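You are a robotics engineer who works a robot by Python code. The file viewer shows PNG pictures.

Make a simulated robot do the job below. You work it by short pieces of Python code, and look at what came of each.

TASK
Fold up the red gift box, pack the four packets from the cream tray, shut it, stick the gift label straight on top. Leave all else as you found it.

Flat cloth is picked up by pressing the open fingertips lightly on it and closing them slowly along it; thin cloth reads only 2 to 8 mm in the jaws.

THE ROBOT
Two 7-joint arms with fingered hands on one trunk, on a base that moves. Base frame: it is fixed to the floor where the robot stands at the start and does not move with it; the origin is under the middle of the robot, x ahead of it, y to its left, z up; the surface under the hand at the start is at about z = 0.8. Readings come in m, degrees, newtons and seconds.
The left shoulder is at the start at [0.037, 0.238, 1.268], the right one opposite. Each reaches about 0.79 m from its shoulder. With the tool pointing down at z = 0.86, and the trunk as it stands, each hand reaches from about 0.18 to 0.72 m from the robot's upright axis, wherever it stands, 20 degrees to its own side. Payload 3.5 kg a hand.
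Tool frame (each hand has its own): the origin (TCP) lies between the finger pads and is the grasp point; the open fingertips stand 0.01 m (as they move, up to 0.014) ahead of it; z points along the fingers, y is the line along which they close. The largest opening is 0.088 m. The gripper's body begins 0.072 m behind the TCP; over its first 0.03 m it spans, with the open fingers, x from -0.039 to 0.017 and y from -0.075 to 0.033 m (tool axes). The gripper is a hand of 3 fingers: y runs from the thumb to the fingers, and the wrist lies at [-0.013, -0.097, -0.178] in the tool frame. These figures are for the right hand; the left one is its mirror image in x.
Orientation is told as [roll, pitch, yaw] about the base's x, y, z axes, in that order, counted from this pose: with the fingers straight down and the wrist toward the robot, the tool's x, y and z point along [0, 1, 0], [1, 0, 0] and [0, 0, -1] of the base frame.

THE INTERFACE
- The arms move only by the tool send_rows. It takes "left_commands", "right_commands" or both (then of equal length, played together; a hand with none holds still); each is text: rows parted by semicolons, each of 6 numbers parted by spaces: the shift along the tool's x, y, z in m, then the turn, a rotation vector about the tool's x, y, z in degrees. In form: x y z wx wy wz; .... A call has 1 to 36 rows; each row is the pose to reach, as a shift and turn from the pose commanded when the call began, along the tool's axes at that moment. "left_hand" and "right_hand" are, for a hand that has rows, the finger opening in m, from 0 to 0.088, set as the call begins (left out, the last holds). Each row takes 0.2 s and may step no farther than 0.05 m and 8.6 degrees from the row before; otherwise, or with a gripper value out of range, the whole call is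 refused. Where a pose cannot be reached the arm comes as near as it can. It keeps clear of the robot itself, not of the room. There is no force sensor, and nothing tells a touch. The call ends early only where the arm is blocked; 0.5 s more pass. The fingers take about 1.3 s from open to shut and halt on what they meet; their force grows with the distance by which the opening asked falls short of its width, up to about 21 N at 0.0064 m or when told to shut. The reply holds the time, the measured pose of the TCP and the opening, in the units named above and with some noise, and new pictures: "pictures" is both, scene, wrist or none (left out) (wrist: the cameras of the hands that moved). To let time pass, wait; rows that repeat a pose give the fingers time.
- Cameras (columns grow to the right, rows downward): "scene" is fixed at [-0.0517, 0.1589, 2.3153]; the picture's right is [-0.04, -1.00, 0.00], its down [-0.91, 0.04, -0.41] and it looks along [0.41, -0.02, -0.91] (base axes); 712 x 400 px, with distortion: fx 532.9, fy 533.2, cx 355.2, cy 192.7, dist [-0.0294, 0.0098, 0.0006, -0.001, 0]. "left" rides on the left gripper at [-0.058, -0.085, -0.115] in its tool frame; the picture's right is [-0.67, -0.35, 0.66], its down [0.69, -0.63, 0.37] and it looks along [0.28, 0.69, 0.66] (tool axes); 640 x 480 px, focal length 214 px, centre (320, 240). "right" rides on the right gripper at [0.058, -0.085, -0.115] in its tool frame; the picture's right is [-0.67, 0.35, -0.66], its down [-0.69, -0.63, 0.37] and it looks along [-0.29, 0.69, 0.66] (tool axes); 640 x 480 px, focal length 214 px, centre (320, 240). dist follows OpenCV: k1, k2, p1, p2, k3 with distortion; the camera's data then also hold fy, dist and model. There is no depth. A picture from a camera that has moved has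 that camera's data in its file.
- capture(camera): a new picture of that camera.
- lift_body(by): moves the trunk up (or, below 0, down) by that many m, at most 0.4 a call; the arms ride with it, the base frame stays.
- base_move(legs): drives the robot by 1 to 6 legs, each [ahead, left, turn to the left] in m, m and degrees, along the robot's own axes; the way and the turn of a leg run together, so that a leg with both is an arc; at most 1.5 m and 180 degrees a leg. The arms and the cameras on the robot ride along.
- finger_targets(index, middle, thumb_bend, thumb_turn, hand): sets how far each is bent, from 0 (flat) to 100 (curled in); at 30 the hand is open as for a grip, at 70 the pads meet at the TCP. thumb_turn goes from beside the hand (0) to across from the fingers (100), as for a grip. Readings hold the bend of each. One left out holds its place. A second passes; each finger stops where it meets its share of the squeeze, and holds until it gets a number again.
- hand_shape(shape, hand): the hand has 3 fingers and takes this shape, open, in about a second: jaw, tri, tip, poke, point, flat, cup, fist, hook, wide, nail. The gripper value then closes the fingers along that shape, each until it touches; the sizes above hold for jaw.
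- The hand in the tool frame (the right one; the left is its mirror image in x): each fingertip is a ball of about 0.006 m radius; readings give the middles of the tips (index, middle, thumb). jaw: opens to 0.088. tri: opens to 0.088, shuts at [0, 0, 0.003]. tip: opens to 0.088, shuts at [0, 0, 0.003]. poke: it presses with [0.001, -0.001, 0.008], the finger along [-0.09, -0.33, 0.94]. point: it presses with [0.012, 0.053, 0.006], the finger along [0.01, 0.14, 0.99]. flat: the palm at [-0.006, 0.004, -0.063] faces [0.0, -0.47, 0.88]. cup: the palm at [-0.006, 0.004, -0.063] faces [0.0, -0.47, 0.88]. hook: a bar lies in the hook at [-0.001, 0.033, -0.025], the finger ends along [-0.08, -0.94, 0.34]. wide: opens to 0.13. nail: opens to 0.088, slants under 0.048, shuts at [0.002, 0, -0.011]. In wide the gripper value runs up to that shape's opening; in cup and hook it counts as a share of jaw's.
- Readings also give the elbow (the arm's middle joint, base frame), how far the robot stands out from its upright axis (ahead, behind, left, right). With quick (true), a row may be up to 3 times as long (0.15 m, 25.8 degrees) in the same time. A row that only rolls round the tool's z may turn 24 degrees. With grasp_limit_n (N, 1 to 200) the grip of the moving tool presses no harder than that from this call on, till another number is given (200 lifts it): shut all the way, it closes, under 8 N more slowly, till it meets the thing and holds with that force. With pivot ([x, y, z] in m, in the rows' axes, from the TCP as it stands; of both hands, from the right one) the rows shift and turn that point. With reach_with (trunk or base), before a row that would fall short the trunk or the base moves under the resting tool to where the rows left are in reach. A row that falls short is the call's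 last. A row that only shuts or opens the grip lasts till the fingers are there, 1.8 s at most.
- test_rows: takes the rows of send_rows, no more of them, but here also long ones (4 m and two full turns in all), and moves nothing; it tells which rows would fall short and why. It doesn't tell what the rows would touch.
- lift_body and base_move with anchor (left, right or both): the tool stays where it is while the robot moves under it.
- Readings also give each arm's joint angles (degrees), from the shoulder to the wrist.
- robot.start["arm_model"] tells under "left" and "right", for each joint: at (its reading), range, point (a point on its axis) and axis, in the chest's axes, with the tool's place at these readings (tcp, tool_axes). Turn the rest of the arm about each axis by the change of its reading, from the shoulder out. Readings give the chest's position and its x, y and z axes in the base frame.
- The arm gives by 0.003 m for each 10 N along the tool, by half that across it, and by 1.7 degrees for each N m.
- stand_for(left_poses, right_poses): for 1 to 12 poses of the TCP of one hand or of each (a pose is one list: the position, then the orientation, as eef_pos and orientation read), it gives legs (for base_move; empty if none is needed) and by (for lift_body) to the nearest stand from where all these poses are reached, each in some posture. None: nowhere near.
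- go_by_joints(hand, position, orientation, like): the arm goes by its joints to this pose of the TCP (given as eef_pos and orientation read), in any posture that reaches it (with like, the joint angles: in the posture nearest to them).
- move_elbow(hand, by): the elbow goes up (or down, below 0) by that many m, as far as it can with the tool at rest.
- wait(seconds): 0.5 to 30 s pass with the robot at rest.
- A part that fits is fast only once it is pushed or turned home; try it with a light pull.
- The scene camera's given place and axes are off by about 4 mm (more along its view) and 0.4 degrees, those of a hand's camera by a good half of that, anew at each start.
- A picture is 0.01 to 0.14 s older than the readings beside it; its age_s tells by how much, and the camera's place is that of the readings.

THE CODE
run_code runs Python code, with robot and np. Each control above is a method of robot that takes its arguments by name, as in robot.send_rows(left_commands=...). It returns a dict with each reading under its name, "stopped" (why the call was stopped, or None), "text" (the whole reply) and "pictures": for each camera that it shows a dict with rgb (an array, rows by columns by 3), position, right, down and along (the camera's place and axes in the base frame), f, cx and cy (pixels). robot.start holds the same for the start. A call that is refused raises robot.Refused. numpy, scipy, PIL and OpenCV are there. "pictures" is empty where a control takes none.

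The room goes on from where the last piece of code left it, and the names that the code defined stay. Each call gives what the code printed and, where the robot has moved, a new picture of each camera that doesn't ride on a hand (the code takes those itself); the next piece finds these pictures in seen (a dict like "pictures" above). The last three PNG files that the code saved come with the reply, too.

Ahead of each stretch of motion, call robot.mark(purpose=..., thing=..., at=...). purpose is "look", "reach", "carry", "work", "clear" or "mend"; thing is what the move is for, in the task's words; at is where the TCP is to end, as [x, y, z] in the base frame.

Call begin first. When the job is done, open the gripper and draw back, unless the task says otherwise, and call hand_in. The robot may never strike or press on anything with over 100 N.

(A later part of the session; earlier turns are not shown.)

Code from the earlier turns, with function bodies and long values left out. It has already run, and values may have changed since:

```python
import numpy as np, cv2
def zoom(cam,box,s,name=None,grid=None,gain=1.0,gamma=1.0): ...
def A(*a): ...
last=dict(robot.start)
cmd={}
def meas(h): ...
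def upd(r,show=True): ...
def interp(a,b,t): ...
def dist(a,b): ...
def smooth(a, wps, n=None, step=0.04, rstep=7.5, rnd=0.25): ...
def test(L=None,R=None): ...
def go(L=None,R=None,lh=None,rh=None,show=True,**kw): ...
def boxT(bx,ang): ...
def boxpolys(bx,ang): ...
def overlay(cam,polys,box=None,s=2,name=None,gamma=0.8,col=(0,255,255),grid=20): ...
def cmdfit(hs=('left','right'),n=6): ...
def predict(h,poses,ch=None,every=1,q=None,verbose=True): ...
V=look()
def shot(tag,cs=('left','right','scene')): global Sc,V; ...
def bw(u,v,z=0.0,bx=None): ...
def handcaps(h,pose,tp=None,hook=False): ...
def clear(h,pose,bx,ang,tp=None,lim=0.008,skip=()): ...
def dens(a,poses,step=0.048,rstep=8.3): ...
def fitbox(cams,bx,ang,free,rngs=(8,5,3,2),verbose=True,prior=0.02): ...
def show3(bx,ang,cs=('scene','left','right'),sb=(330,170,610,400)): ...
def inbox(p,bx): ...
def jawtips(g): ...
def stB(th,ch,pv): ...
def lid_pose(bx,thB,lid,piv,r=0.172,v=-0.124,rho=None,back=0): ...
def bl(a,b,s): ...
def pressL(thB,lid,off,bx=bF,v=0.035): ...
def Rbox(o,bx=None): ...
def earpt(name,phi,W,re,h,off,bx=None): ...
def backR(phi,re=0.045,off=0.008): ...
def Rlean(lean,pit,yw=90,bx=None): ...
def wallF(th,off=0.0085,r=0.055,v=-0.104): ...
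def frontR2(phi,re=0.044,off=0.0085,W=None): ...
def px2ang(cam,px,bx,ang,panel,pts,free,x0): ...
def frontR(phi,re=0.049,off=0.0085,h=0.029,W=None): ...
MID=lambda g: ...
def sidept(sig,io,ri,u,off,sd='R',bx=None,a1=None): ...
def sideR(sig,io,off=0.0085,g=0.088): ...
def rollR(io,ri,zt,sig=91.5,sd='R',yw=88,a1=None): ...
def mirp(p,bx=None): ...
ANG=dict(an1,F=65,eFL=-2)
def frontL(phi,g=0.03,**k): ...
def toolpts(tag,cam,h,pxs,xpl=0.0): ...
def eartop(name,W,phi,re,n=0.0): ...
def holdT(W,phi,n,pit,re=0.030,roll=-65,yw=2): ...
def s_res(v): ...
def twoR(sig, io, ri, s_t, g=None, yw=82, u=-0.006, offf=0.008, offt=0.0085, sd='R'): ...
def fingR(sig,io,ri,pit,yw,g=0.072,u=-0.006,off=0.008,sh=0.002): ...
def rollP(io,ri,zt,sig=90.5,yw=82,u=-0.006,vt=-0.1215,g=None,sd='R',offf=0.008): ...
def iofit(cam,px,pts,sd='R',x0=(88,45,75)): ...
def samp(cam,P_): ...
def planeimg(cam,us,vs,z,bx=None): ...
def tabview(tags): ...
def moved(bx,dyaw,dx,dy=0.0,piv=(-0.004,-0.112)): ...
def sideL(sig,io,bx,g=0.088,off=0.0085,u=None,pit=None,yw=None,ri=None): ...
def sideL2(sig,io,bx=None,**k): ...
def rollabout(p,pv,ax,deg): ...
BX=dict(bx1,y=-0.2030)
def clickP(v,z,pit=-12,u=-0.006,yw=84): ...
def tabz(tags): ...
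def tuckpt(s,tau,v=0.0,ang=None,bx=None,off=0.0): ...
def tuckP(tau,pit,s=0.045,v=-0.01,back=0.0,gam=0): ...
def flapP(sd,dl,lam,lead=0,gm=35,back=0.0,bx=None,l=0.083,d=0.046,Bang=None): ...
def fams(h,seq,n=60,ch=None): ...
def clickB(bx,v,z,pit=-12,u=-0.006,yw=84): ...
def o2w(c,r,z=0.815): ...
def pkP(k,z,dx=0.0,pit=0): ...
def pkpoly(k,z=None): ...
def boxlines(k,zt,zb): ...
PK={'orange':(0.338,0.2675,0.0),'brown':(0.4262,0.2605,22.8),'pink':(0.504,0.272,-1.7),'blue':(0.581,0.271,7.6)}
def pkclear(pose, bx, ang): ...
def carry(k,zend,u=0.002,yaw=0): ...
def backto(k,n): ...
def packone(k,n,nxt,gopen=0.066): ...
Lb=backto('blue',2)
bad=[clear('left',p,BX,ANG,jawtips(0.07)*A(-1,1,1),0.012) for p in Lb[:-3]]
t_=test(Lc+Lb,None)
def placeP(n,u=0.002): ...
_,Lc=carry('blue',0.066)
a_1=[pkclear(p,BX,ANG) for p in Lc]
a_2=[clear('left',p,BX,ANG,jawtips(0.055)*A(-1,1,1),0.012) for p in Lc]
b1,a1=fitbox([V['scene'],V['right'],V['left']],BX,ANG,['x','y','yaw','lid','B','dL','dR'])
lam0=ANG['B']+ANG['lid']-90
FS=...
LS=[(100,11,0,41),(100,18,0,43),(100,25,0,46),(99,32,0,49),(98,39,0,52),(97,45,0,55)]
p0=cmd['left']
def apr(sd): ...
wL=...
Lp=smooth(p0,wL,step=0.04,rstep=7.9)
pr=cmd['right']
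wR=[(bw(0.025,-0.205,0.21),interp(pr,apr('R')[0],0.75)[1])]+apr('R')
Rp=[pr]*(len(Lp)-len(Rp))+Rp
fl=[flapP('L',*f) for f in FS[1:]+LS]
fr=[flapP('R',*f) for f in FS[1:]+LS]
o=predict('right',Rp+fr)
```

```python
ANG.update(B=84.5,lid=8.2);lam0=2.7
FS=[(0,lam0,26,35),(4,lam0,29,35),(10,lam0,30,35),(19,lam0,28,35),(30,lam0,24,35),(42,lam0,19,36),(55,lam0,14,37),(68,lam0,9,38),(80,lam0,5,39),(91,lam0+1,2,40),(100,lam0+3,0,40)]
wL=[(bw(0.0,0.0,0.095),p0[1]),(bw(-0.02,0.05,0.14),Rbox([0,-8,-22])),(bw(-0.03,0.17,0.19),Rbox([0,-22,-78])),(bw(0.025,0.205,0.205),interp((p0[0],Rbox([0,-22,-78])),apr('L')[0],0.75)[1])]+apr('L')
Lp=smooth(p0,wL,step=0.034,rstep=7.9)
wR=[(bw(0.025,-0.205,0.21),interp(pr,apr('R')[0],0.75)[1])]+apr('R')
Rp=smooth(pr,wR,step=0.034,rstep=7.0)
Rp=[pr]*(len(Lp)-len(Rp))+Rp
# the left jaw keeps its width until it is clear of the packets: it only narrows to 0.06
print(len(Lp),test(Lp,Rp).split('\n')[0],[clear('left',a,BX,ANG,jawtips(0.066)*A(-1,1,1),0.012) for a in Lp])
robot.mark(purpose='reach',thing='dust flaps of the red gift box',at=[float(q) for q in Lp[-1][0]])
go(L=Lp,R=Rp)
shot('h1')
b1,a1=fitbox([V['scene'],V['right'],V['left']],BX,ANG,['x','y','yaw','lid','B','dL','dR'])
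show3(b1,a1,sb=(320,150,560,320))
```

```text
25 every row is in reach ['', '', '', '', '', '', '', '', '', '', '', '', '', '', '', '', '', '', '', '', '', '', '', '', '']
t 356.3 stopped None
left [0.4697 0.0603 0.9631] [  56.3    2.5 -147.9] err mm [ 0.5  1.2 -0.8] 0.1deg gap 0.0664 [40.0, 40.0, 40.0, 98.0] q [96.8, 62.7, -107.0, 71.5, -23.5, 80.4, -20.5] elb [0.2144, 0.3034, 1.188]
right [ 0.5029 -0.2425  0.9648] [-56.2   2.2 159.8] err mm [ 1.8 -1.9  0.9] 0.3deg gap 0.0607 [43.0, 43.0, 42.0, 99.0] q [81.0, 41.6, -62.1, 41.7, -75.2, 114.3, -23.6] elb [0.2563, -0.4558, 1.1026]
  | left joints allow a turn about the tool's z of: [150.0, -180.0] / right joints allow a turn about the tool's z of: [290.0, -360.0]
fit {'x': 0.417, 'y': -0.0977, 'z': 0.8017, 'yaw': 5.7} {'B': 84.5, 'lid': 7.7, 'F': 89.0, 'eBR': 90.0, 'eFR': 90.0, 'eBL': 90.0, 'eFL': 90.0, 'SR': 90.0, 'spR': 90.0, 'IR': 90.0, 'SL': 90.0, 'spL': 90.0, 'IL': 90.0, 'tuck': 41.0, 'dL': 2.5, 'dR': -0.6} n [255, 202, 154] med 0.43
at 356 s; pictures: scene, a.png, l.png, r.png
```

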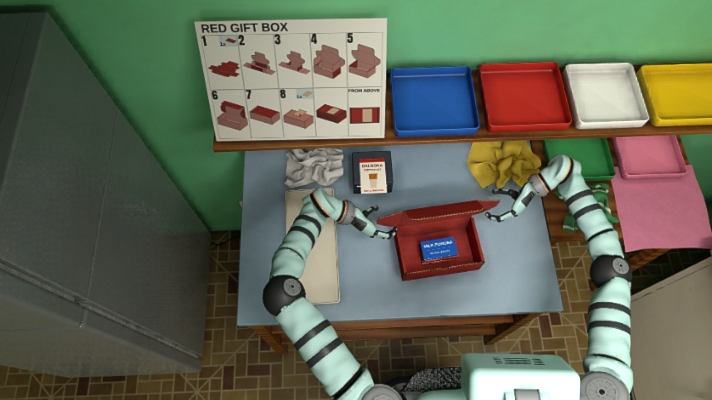

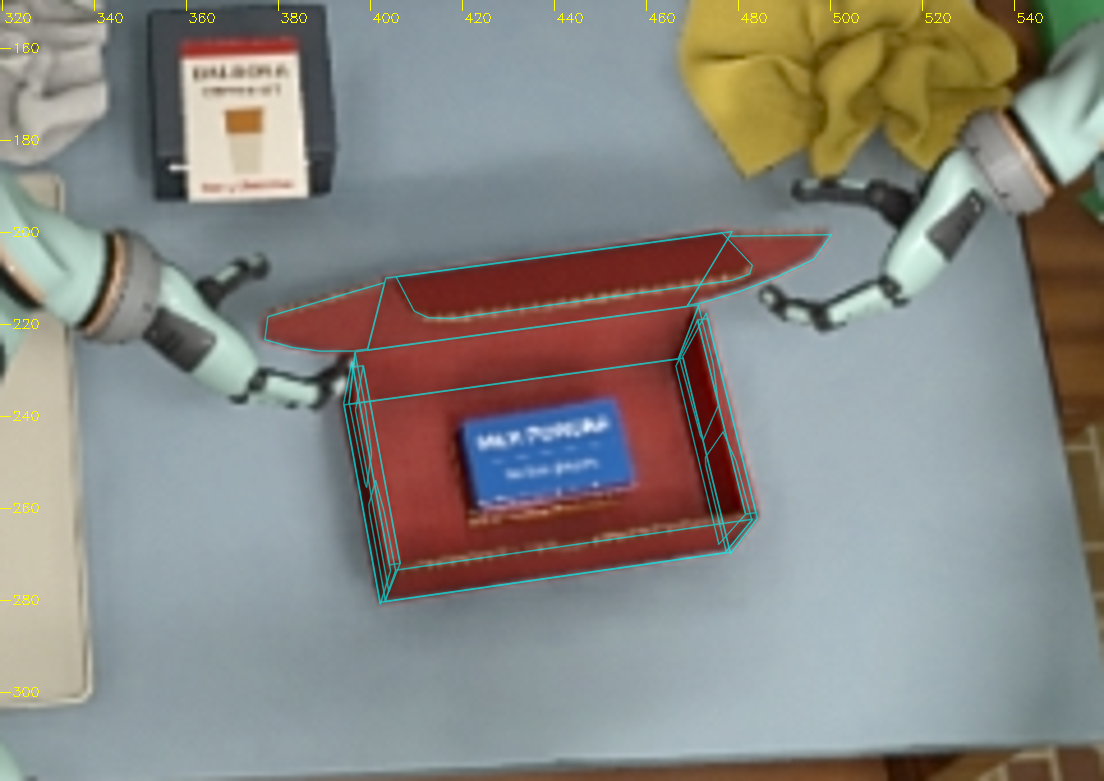

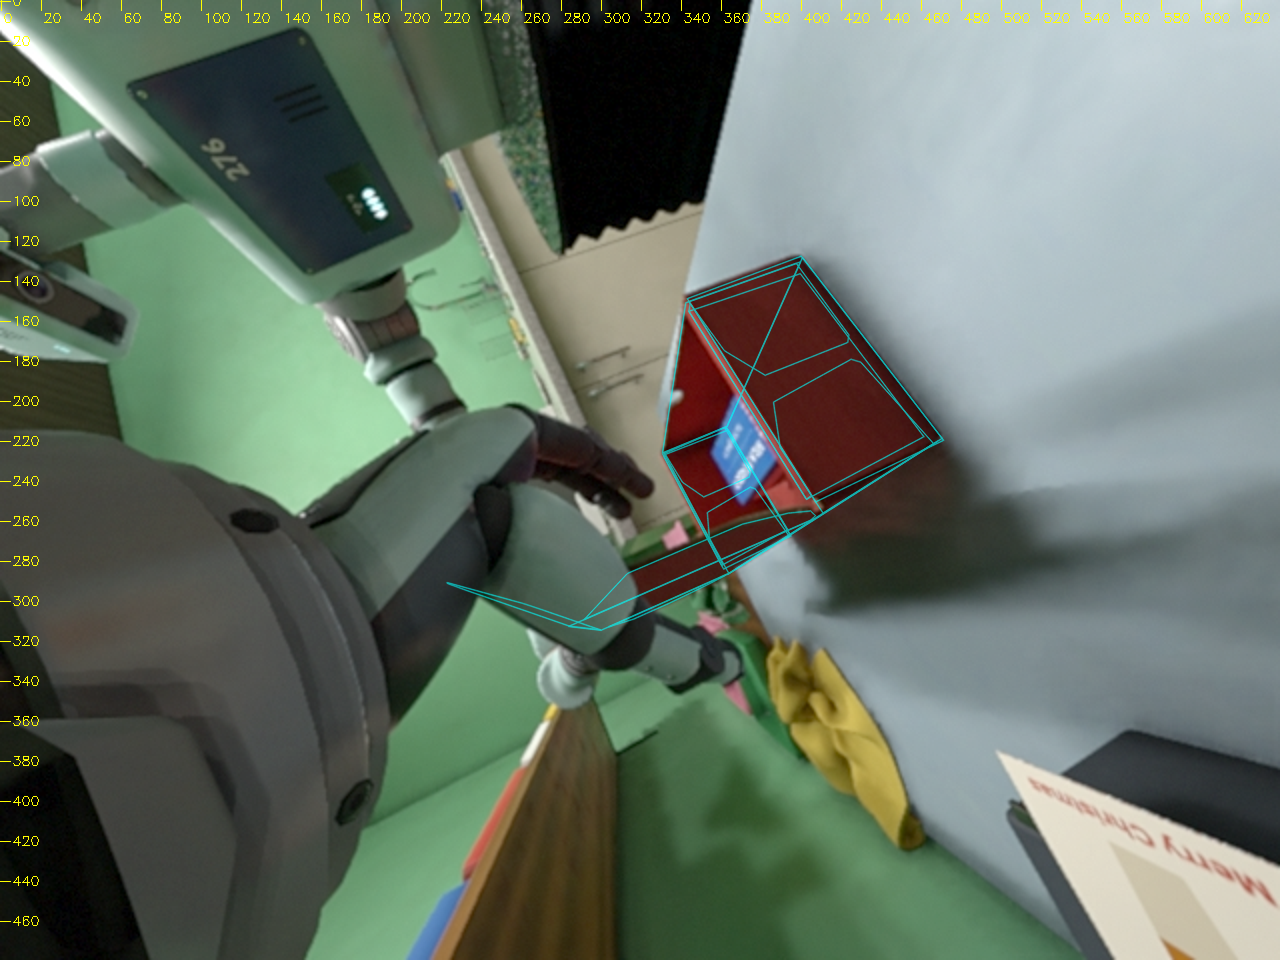

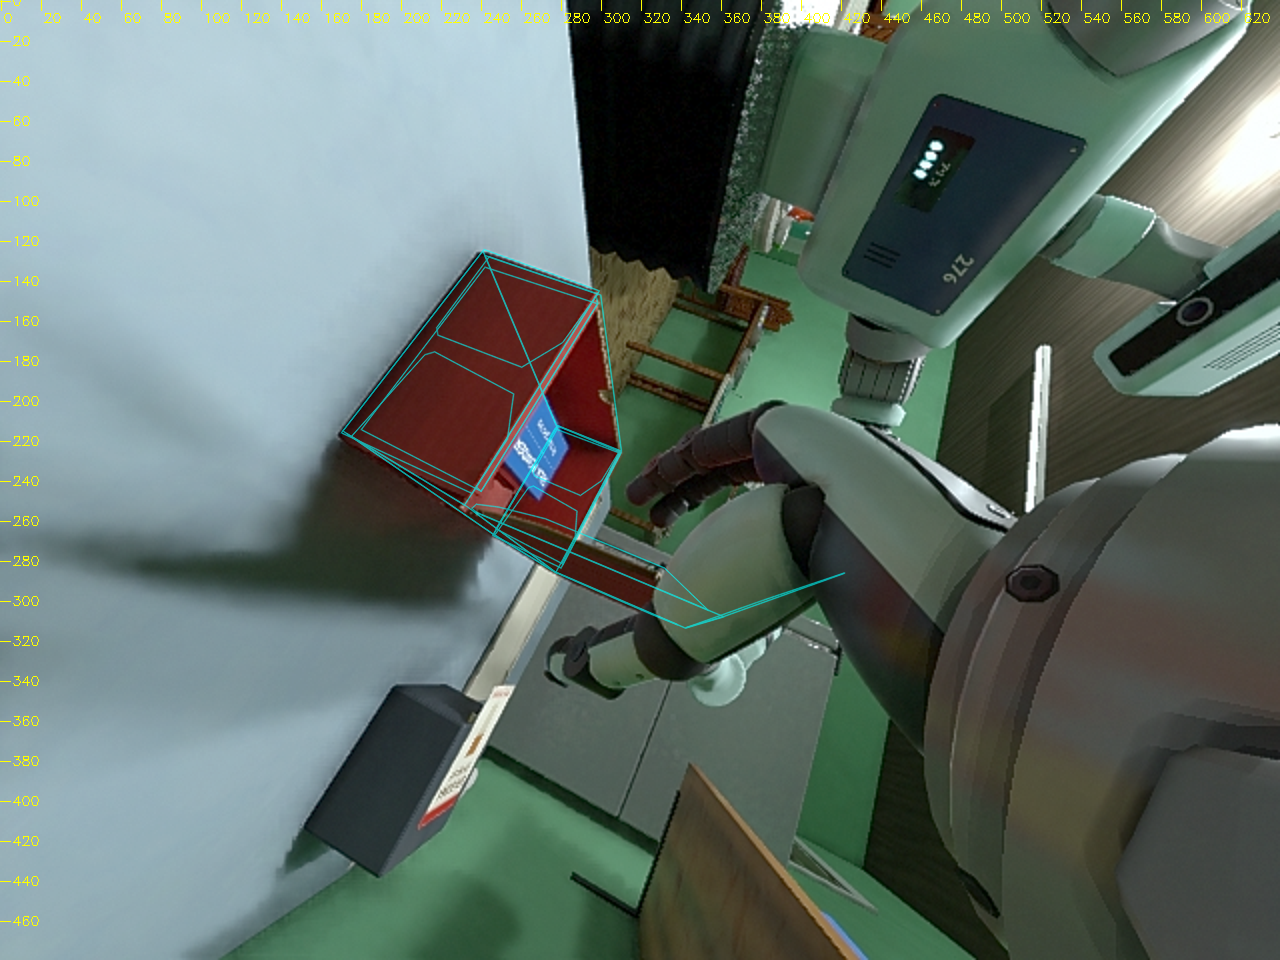

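```python
BX.update(x=0.4169,y=-0.0978,yaw=5.9);ANG.update(B=84.5,lid=7.9);lam0=2.4
FS=[(0,lam0,26,35),(4,lam0,29,35),(10,lam0,30,35),(19,lam0,28,35),(30,lam0,24,35),(42,lam0,19,36),(55,lam0,14,37),(68,lam0,9,38),(80,lam0,5,39),(91,lam0+1,2,40),(100,lam0+3,0,40)]
fl=[flapP('L',*f) for f in FS[1:]+LS];fr=[flapP('R',*f) for f in FS[1:]+LS]
robot.mark(purpose='reach',thing='dust flaps of the red gift box',at=[float(q) for q in cmd['right'][0]])
r=robot.move_elbow(hand='right',by=0.06);upd(r)
o=predict('right',fr);print([np.round(x[0]).astype(int).tolist() for x in o[::2]])
print(test(fl,fr).split('\n')[0])
cmdfit()
```

```text
t 357.6 stopped None
left [0.4696 0.0607 0.963 ] [  56.3    2.5 -147.9] err mm [ 0.4  1.6 -0.9] 0.1deg gap 0.0664 [40.0, 40.0, 40.0, 98.0] q [96.6, 62.6, -107.0, 71.3, -23.4, 80.4, -20.6] elb [0.2137, 0.3009, 1.1922]
right [ 0.5025 -0.242   0.9653] [-56.4   2.2 159.7] err mm [ 1.4 -1.4  1.4] 0.5deg gap 0.0607 [43.0, 43.0, 42.0, 99.0] q [96.4, 42.6, -109.7, 41.7, -31.5, 107.4, -35.5] elb [0.261, -0.4401, 1.1592]
right max err 0.1mm 0.0deg elbow z min 1.063 end [ 0.182 -0.554  1.063] wrist z 0.942 1.079 q [ 64.  60. -89. 122. -32. -54.  50.]
[[97, 49, -109, 54, -24, 91, -26], [99, 60, -108, 77, -12, 62, -11], [100, 67, -109, 95, 0, 35, 0], [100, 69, -106, 109, 12, 4, 12], [96, 66, -99, 118, 21, -26, 27], [87, 63, -92, 123, 13, -46, 39], [76, 62, -89, 126, -5, -53, 44], [67, 60, -89, 124, -24, -54, 48]]
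every row is in reach
left cmd [0.4697 0.0594 0.9636] [  56.19    2.43 -147.93] vs tracked [ 0.5  0.3 -0.3] 0.02
right cmd [ 0.5008 -0.2409  0.9638] [-56.18   2.4  160.04] vs tracked [-0.2 -0.3 -0.1] 0.03
at 358 s; pictures: scene
```

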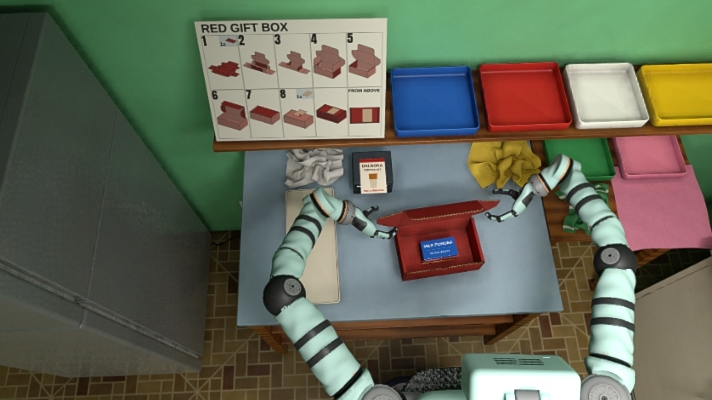

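```python
Lp=[cmd['left']]+dens(cmd['left'],fl[:5],0.03,8.4);Rp=[cmd['right']]+dens(cmd['right'],fr[:5],0.03,8.4)
print(len(Lp),len(Rp));assert len(Lp)==len(Rp)
robot.mark(purpose='work',thing='dust flaps of the red gift box',at=[float(q) for q in fl[4][0]])
go(L=Lp,R=Rp,lh=0.0,rh=0.0,grasp_limit_n=200)
shot('h2')
b1,a1=fitbox([V['scene'],V['right'],V['left']],BX,dict(ANG,dL=42,dR=42),['x','y','yaw','lid','B','dL','dR','pitch'])
show3(b1,a1,sb=(320,150,560,320))
```

```text
6 6
t 361.9 stopped None
left [0.4424 0.0442 0.9623] [  56.1    1.1 -113.4] err mm [ 2.3  1.  -0.4] 0.3deg gap 0.001 [71.0, 70.0, 68.0, 100.0] q [96.5, 78.2, -104.8, 109.8, 0.8, 17.6, 8.3] elb [0.1521, 0.3515, 1.2093]
right [ 0.469  -0.2313  0.961 ] [-56.    1.1 125.1] err mm [ 0.6 -0.2 -1.7] 0.2deg gap 0.0 [72.0, 70.0, 66.0, 100.0] q [101.4, 66.7, -109.9, 95.5, 1.3, 34.5, -1.3] elb [0.1983, -0.54, 1.217]
  | left joints allow a turn about the tool's z of: [180.0, -120.0] / right joints allow a turn about the tool's z of: [60.0, -170.0]
fit {'x': 0.4247, 'y': -0.1015, 'z': 0.8017, 'yaw': 7.7, 'pitch': 0.2} {'B': 83.7, 'lid': 10.9, 'F': 89.0, 'eBR': 90.0, 'eFR': 90.0, 'eBL': 90.0, 'eFL': 90.0, 'SR': 90.0, 'spR': 90.0, 'IR': 90.0, 'SL': 90.0, 'spL': 90.0, 'IL': 90.0, 'tuck': 41.0, 'dL': 35.2, 'dR': 50.0} n [230, 178, 93] med 0.53
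at 362 s; pictures: scene, a.png, l.png, r.png
```

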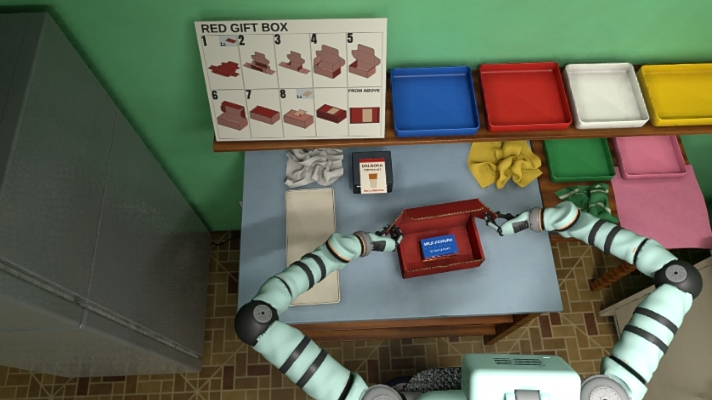

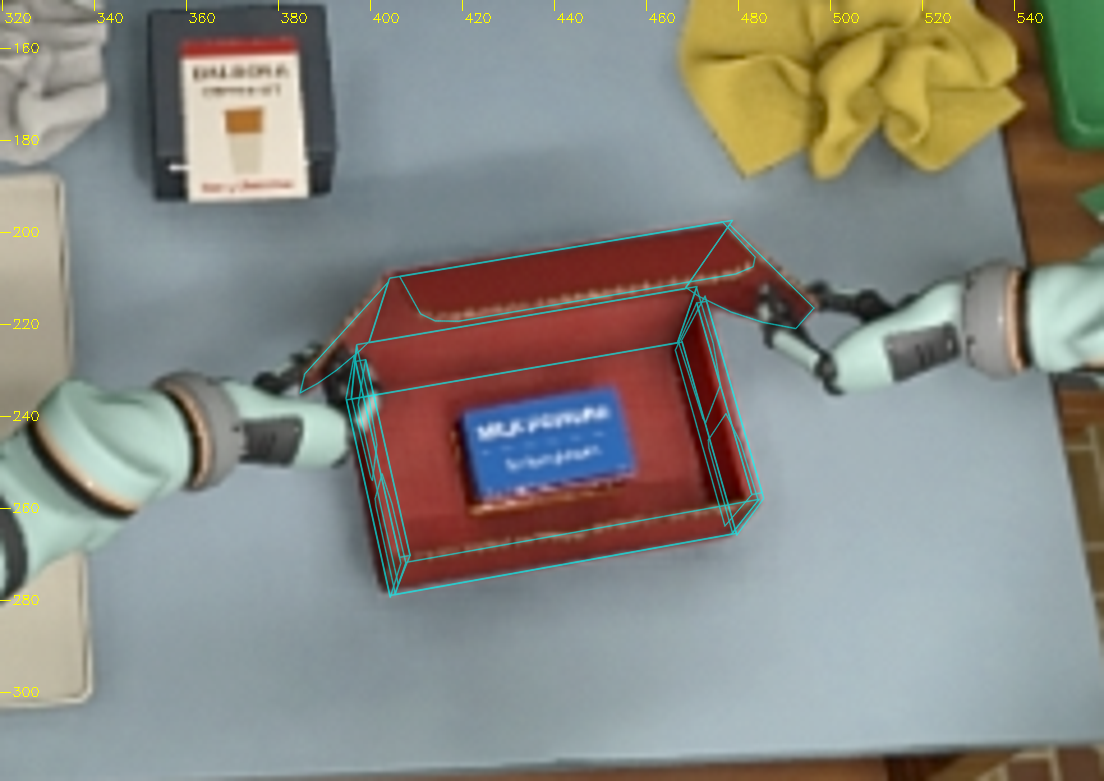

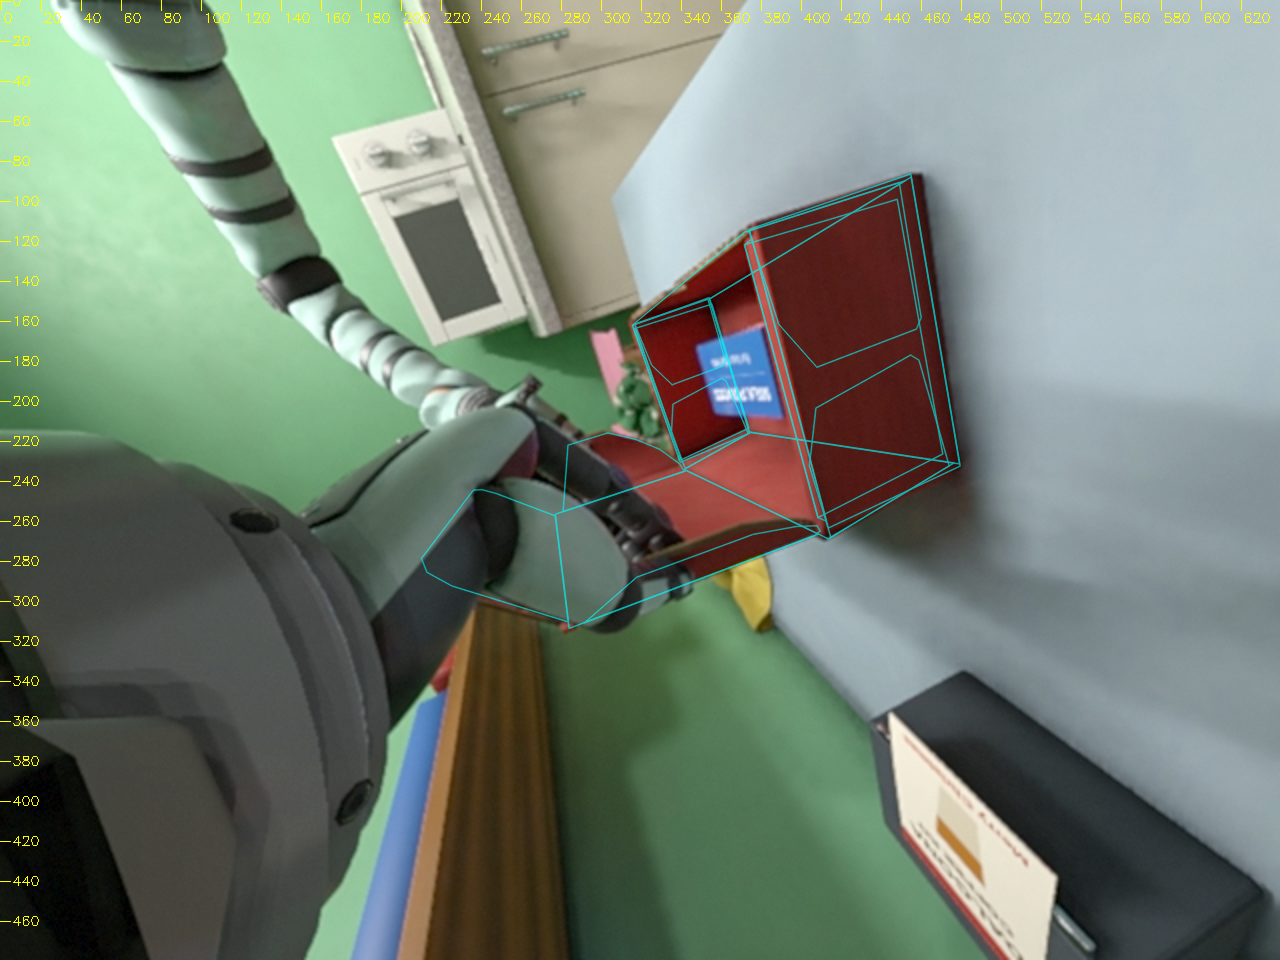

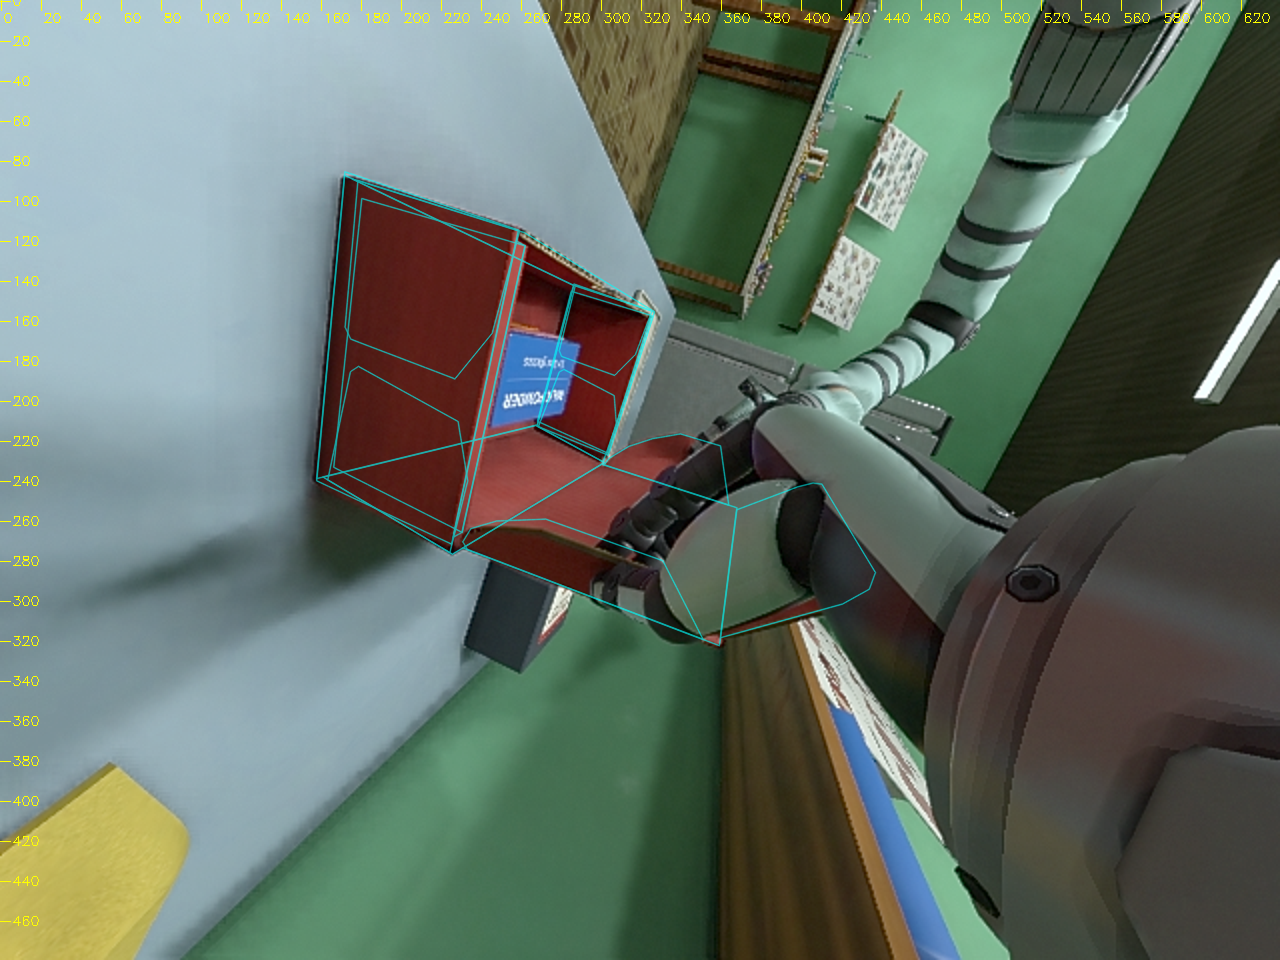

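```python
def pinchpt(h):
    t=np.array(last[h+'_fingertips']);p,Rm=meas(h);return p+Rm@((t[0]+t[1])/4+t[2]/2)
def pinchinfo(bx,an):
    Rl,tl=boxT(bx,an)['lid'];out={}
    for sd,h in(('L','left'),('R','right')):
        q=Rl.T@(pinchpt(h)-tl);dv=abs(q[1])-0.1025
        out[sd]=(q[0]-0.1445,np.hypot(dv,q[2]),np.degrees(np.arctan2(q[2],dv)))
    print({k:(round(v[0],4),round(v[1],4),round(v[2],1)) for k,v in out.items()});return out
for cams in ([V['scene']],[V['left']],[V['right']],[V['scene'],V['right'],V['left']]):
    b2,a2=fitbox(cams,dict(b1,y=-0.099,pitch=0),dict(a1,dL=43,dR=45,B=84.5,lid=10),['x','y','yaw','lid'] ,rngs=(4,3,2));pinchinfo(b2,a2)
b3,a3=fitbox([V['scene'],V['right'],V['left']],b2,a2,['x','y','z','yaw','lid','pitch','roll','B'],rngs=(4,3,2));pinchinfo(b3,a3)
show3(b3,a3,sb=(350,180,520,300))
```

```text
fit {'x': 0.4249, 'y': -0.099, 'z': 0.8017, 'yaw': 6.5, 'pitch': 0.0} {'B': 84.5, 'lid': 9.6, 'F': 89.0, 'eBR': 90.0, 'eFR': 90.0, 'eBL': 90.0, 'eFL': 90.0, 'SR': 90.0, 'spR': 90.0, 'IR': 90.0, 'SL': 90.0, 'spL': 90.0, 'IL': 90.0, 'tuck': 41.0, 'dL': 43.0, 'dR': 45.0} n [234] med 0.20
{'L': (np.float64(0.0854), np.float64(0.0494), np.float64(39.8)), 'R': (np.float64(0.0843), np.float64(0.0498), np.float64(44.4))}
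fit {'x': 0.4214, 'y': -0.0996, 'z': 0.8017, 'yaw': 6.1, 'pitch': 0.0} {'B': 84.5, 'lid': 8.3, 'F': 89.0, 'eBR': 90.0, 'eFR': 90.0, 'eBL': 90.0, 'eFL': 90.0, 'SR': 90.0, 'spR': 90.0, 'IR': 90.0, 'SL': 90.0, 'spL': 90.0, 'IL': 90.0, 'tuck': 41.0, 'dL': 43.0, 'dR': 45.0} n [113] med 0.32
{'L': (np.float64(0.0846), np.float64(0.0494), np.float64(38.9)), 'R': (np.float64(0.0832), np.float64(0.0477), np.float64(42.5))}
fit {'x': 0.4283, 'y': -0.1016, 'z': 0.8017, 'yaw': 5.9, 'pitch': 0.0} {'B': 84.5, 'lid': 10.7, 'F': 89.0, 'eBR': 90.0, 'eFR': 90.0, 'eBL': 90.0, 'eFL': 90.0, 'SR': 90.0, 'spR': 90.0, 'IR': 90.0, 'SL': 90.0, 'spL': 90.0, 'IL': 90.0, 'tuck': 41.0, 'dL': 43.0, 'dR': 45.0} n [202] med 0.65
{'L': (np.float64(0.0864), np.float64(0.0536), np.float64(39.8)), 'R': (np.float64(0.0851), np.float64(0.0476), np.float64(47.2))}
fit {'x': 0.4253, 'y': -0.1015, 'z': 0.8017, 'yaw': 7.6, 'pitch': 0.0} {'B': 84.5, 'lid': 9.5, 'F': 89.0, 'eBR': 90.0, 'eFR': 90.0, 'eBL': 90.0, 'eFL': 90.0, 'SR': 90.0, 'spR': 90.0, 'IR': 90.0, 'SL': 90.0, 'spL': 90.0, 'IL': 90.0, 'tuck': 41.0, 'dL': 43.0, 'dR': 45.0} n [216, 173, 86] med 0.50
{'L': (np.float64(0.0852), np.float64(0.0493), np.float64(36.2)), 'R': (np.float64(0.0844), np.float64(0.0504), np.float64(48.1))}
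fit {'x': 0.4254, 'y': -0.1006, 'z': 0.8004, 'yaw': 7.5, 'pitch': -0.6, 'roll': -0.1} {'B': 83.2, 'lid': 10.6, 'F': 89.0, 'eBR': 90.0, 'eFR': 90.0, 'eBL': 90.0, 'eFL': 90.0, 'SR': 90.0, 'spR': 90.0, 'IR': 90.0, 'SL': 90.0, 'spL': 90.0, 'IL': 90.0, 'tuck': 41.0, 'dL': 43.0, 'dR': 45.0} n [229, 169, 102] med 0.46
{'L': (np.float64(0.0865), np.float64(0.0489), np.float64(37.9)), 'R': (np.float64(0.0851), np.float64(0.0516), np.float64(47.5))}
at 362 s; pictures: a.png, l.png, r.png
```

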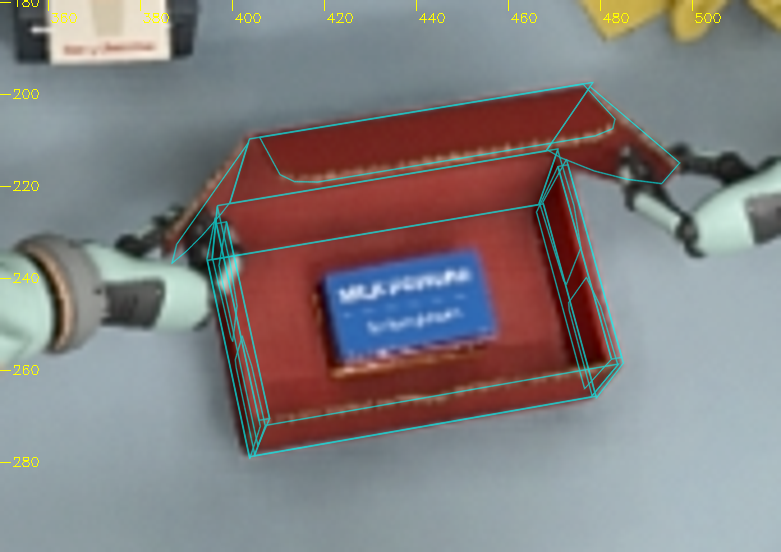

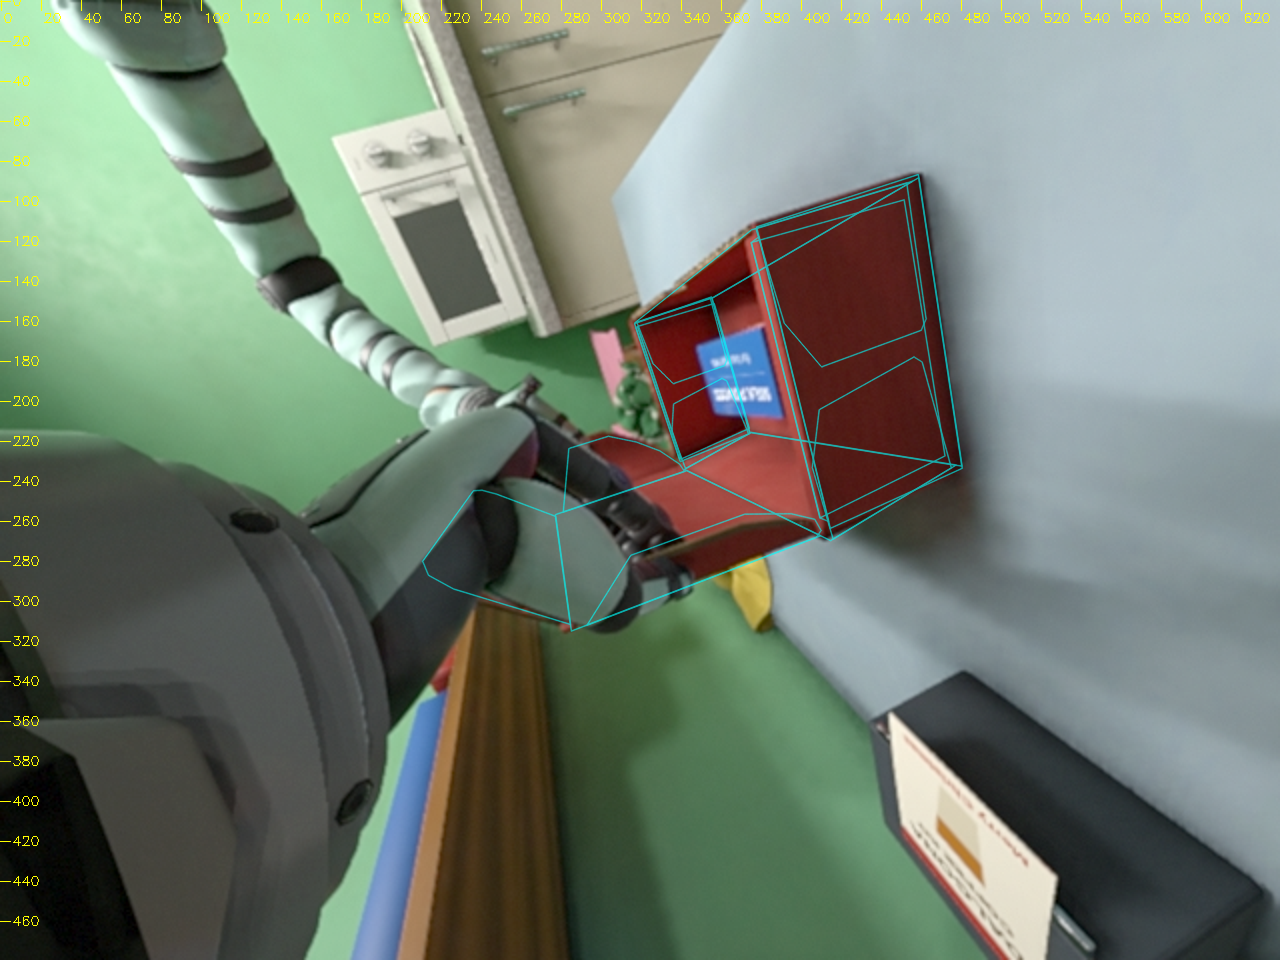

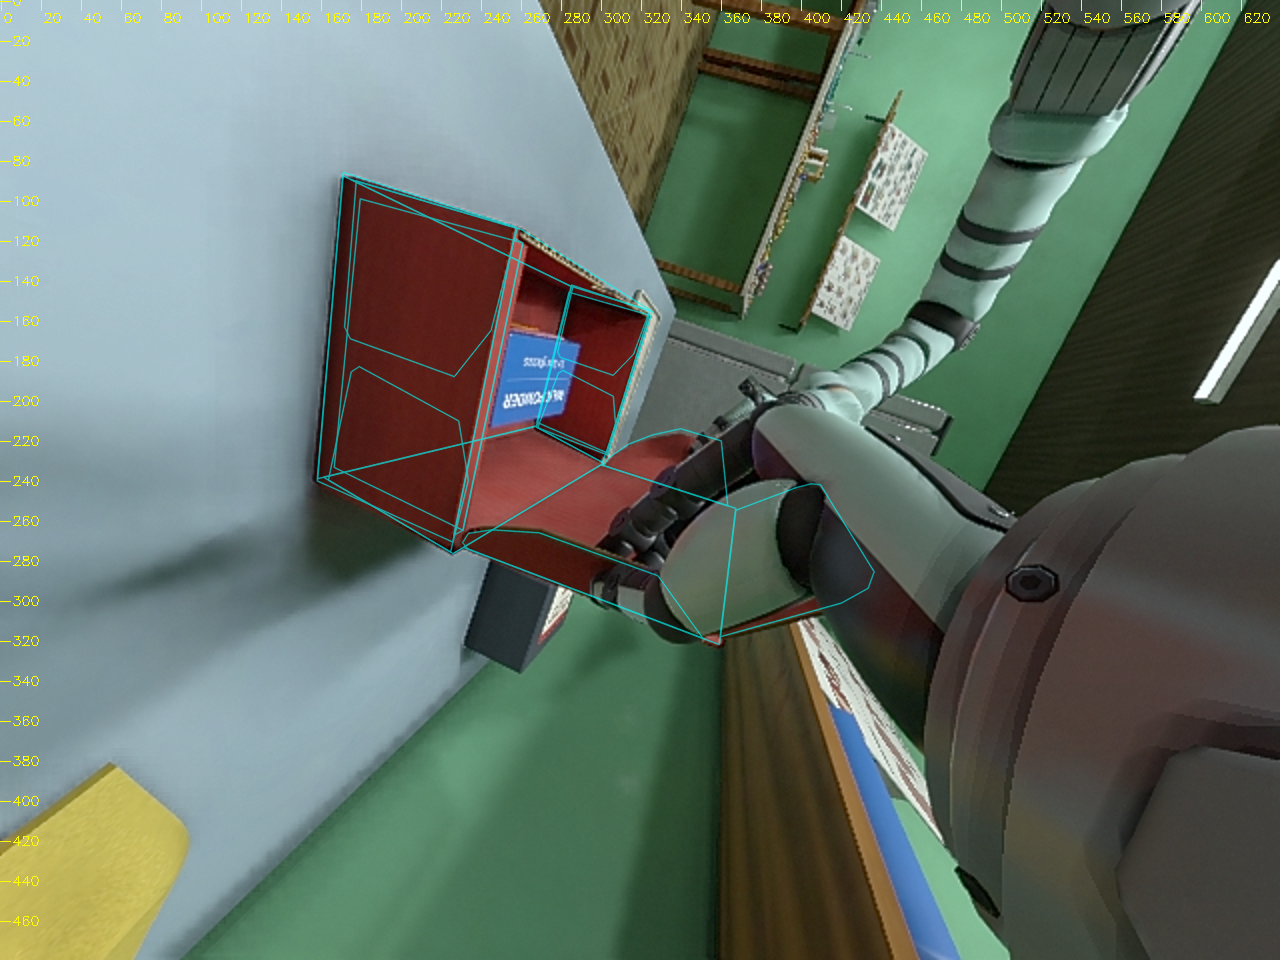

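```python
BX.update(x=0.4248,y=-0.0995,yaw=6.6);ANG.update(B=84.5,lid=9.6)
FS2=[(52,4.2,16,37),(62,4.3,12,37),(72,4.5,8,38),(82,4.8,5,39),(92,5.2,2,40),(100,6,0,40)]
kw=dict(l=0.085,d=0.049)
fl=[flapP('L',*f,**kw) for f in FS2];fr=[flapP('R',*f,**kw) for f in FS2]
print([dist(cmd['left'],fl[0]),dist(cmd['right'],fr[0])])
print(test(fl,fr).split('\n')[0])
robot.mark(purpose='work',thing='dust flaps of the red gift box',at=[float(q) for q in fl[-1][0]])
go(L=fl,R=fr)
shot('h3')
for cams in ([V['scene']],[V['scene'],V['right'],V['left']]):
    b1,a1=fitbox(cams,BX,dict(ANG,dL=99,dR=100,lid=11.5),['x','y','yaw','lid'],rngs=(5,3,2));pi_=pinchinfo(b1,a1)
a1.update(dL=pi_['L'][2],dR=pi_['R'][2])
show3(b1,a1,sb=(350,180,520,300))
```

```text
[(np.float64(0.007957070663741388), np.float64(7.764765726251228)), (np.float64(0.0025352767526266723), np.float64(6.376139532630441))]
every row is in reach
t 363.8 stopped None
left [ 0.4285 -0.0031  0.9622] [ 55.8  -0.7 -73.5] err mm [-0.1  1.7  1.7] 0.4deg gap 0.0002 [71.0, 71.0, 68.0, 100.0] q [85.6, 64.7, -86.7, 128.9, 29.1, -63.1, 41.5] elb [0.2017, 0.3189, 1.1543]
right [ 0.4486 -0.1913  0.9594] [-55.9  -1.   86.8] err mm [-1.5 -0.5 -1.1] 0.2deg gap 0.0 [72.0, 71.0, 66.0, 100.0] q [86.6, 63.1, -86.9, 120.6, 25.7, -41.3, 26.9] elb [0.2094, -0.5406, 1.1566]
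  | left joints allow a turn about the tool's z of: [200.0, -160.0] / right joints allow a turn about the tool's z of: [140.0, -50.0]
fit {'x': 0.4218, 'y': -0.1017, 'z': 0.8017, 'yaw': 6.5} {'B': 84.5, 'lid': 9.5, 'F': 89.0, 'eBR': 90.0, 'eFR': 90.0, 'eBL': 90.0, 'eFL': 90.0, 'SR': 90.0, 'spR': 90.0, 'IR': 90.0, 'SL': 90.0, 'spL': 90.0, 'IL': 90.0, 'tuck': 41.0, 'dL': 99.0, 'dR': 100.0} n [214] med 0.19
{'L': (np.float64(0.0865), np.float64(0.0492), np.float64(92.4)), 'R': (np.float64(0.0828), np.float64(0.0506), np.float64(96.4))}
fit {'x': 0.4216, 'y': -0.1, 'z': 0.8017, 'yaw': 5.9} {'B': 84.5, 'lid': 9.6, 'F': 89.0, 'eBR': 90.0, 'eFR': 90.0, 'eBL': 90.0, 'eFL': 90.0, 'SR': 90.0, 'spR': 90.0, 'IR': 90.0, 'SL': 90.0, 'spL': 90.0, 'IL': 90.0, 'tuck': 41.0, 'dL': 99.0, 'dR': 100.0} n [212, 135, 170] med 0.57
{'L': (np.float64(0.0867), np.float64(0.0501), np.float64(94.1)), 'R': (np.float64(0.0828), np.float64(0.0493), np.float64(94.7))}
at 364 s; pictures: scene, a.png, l.png, r.png
```

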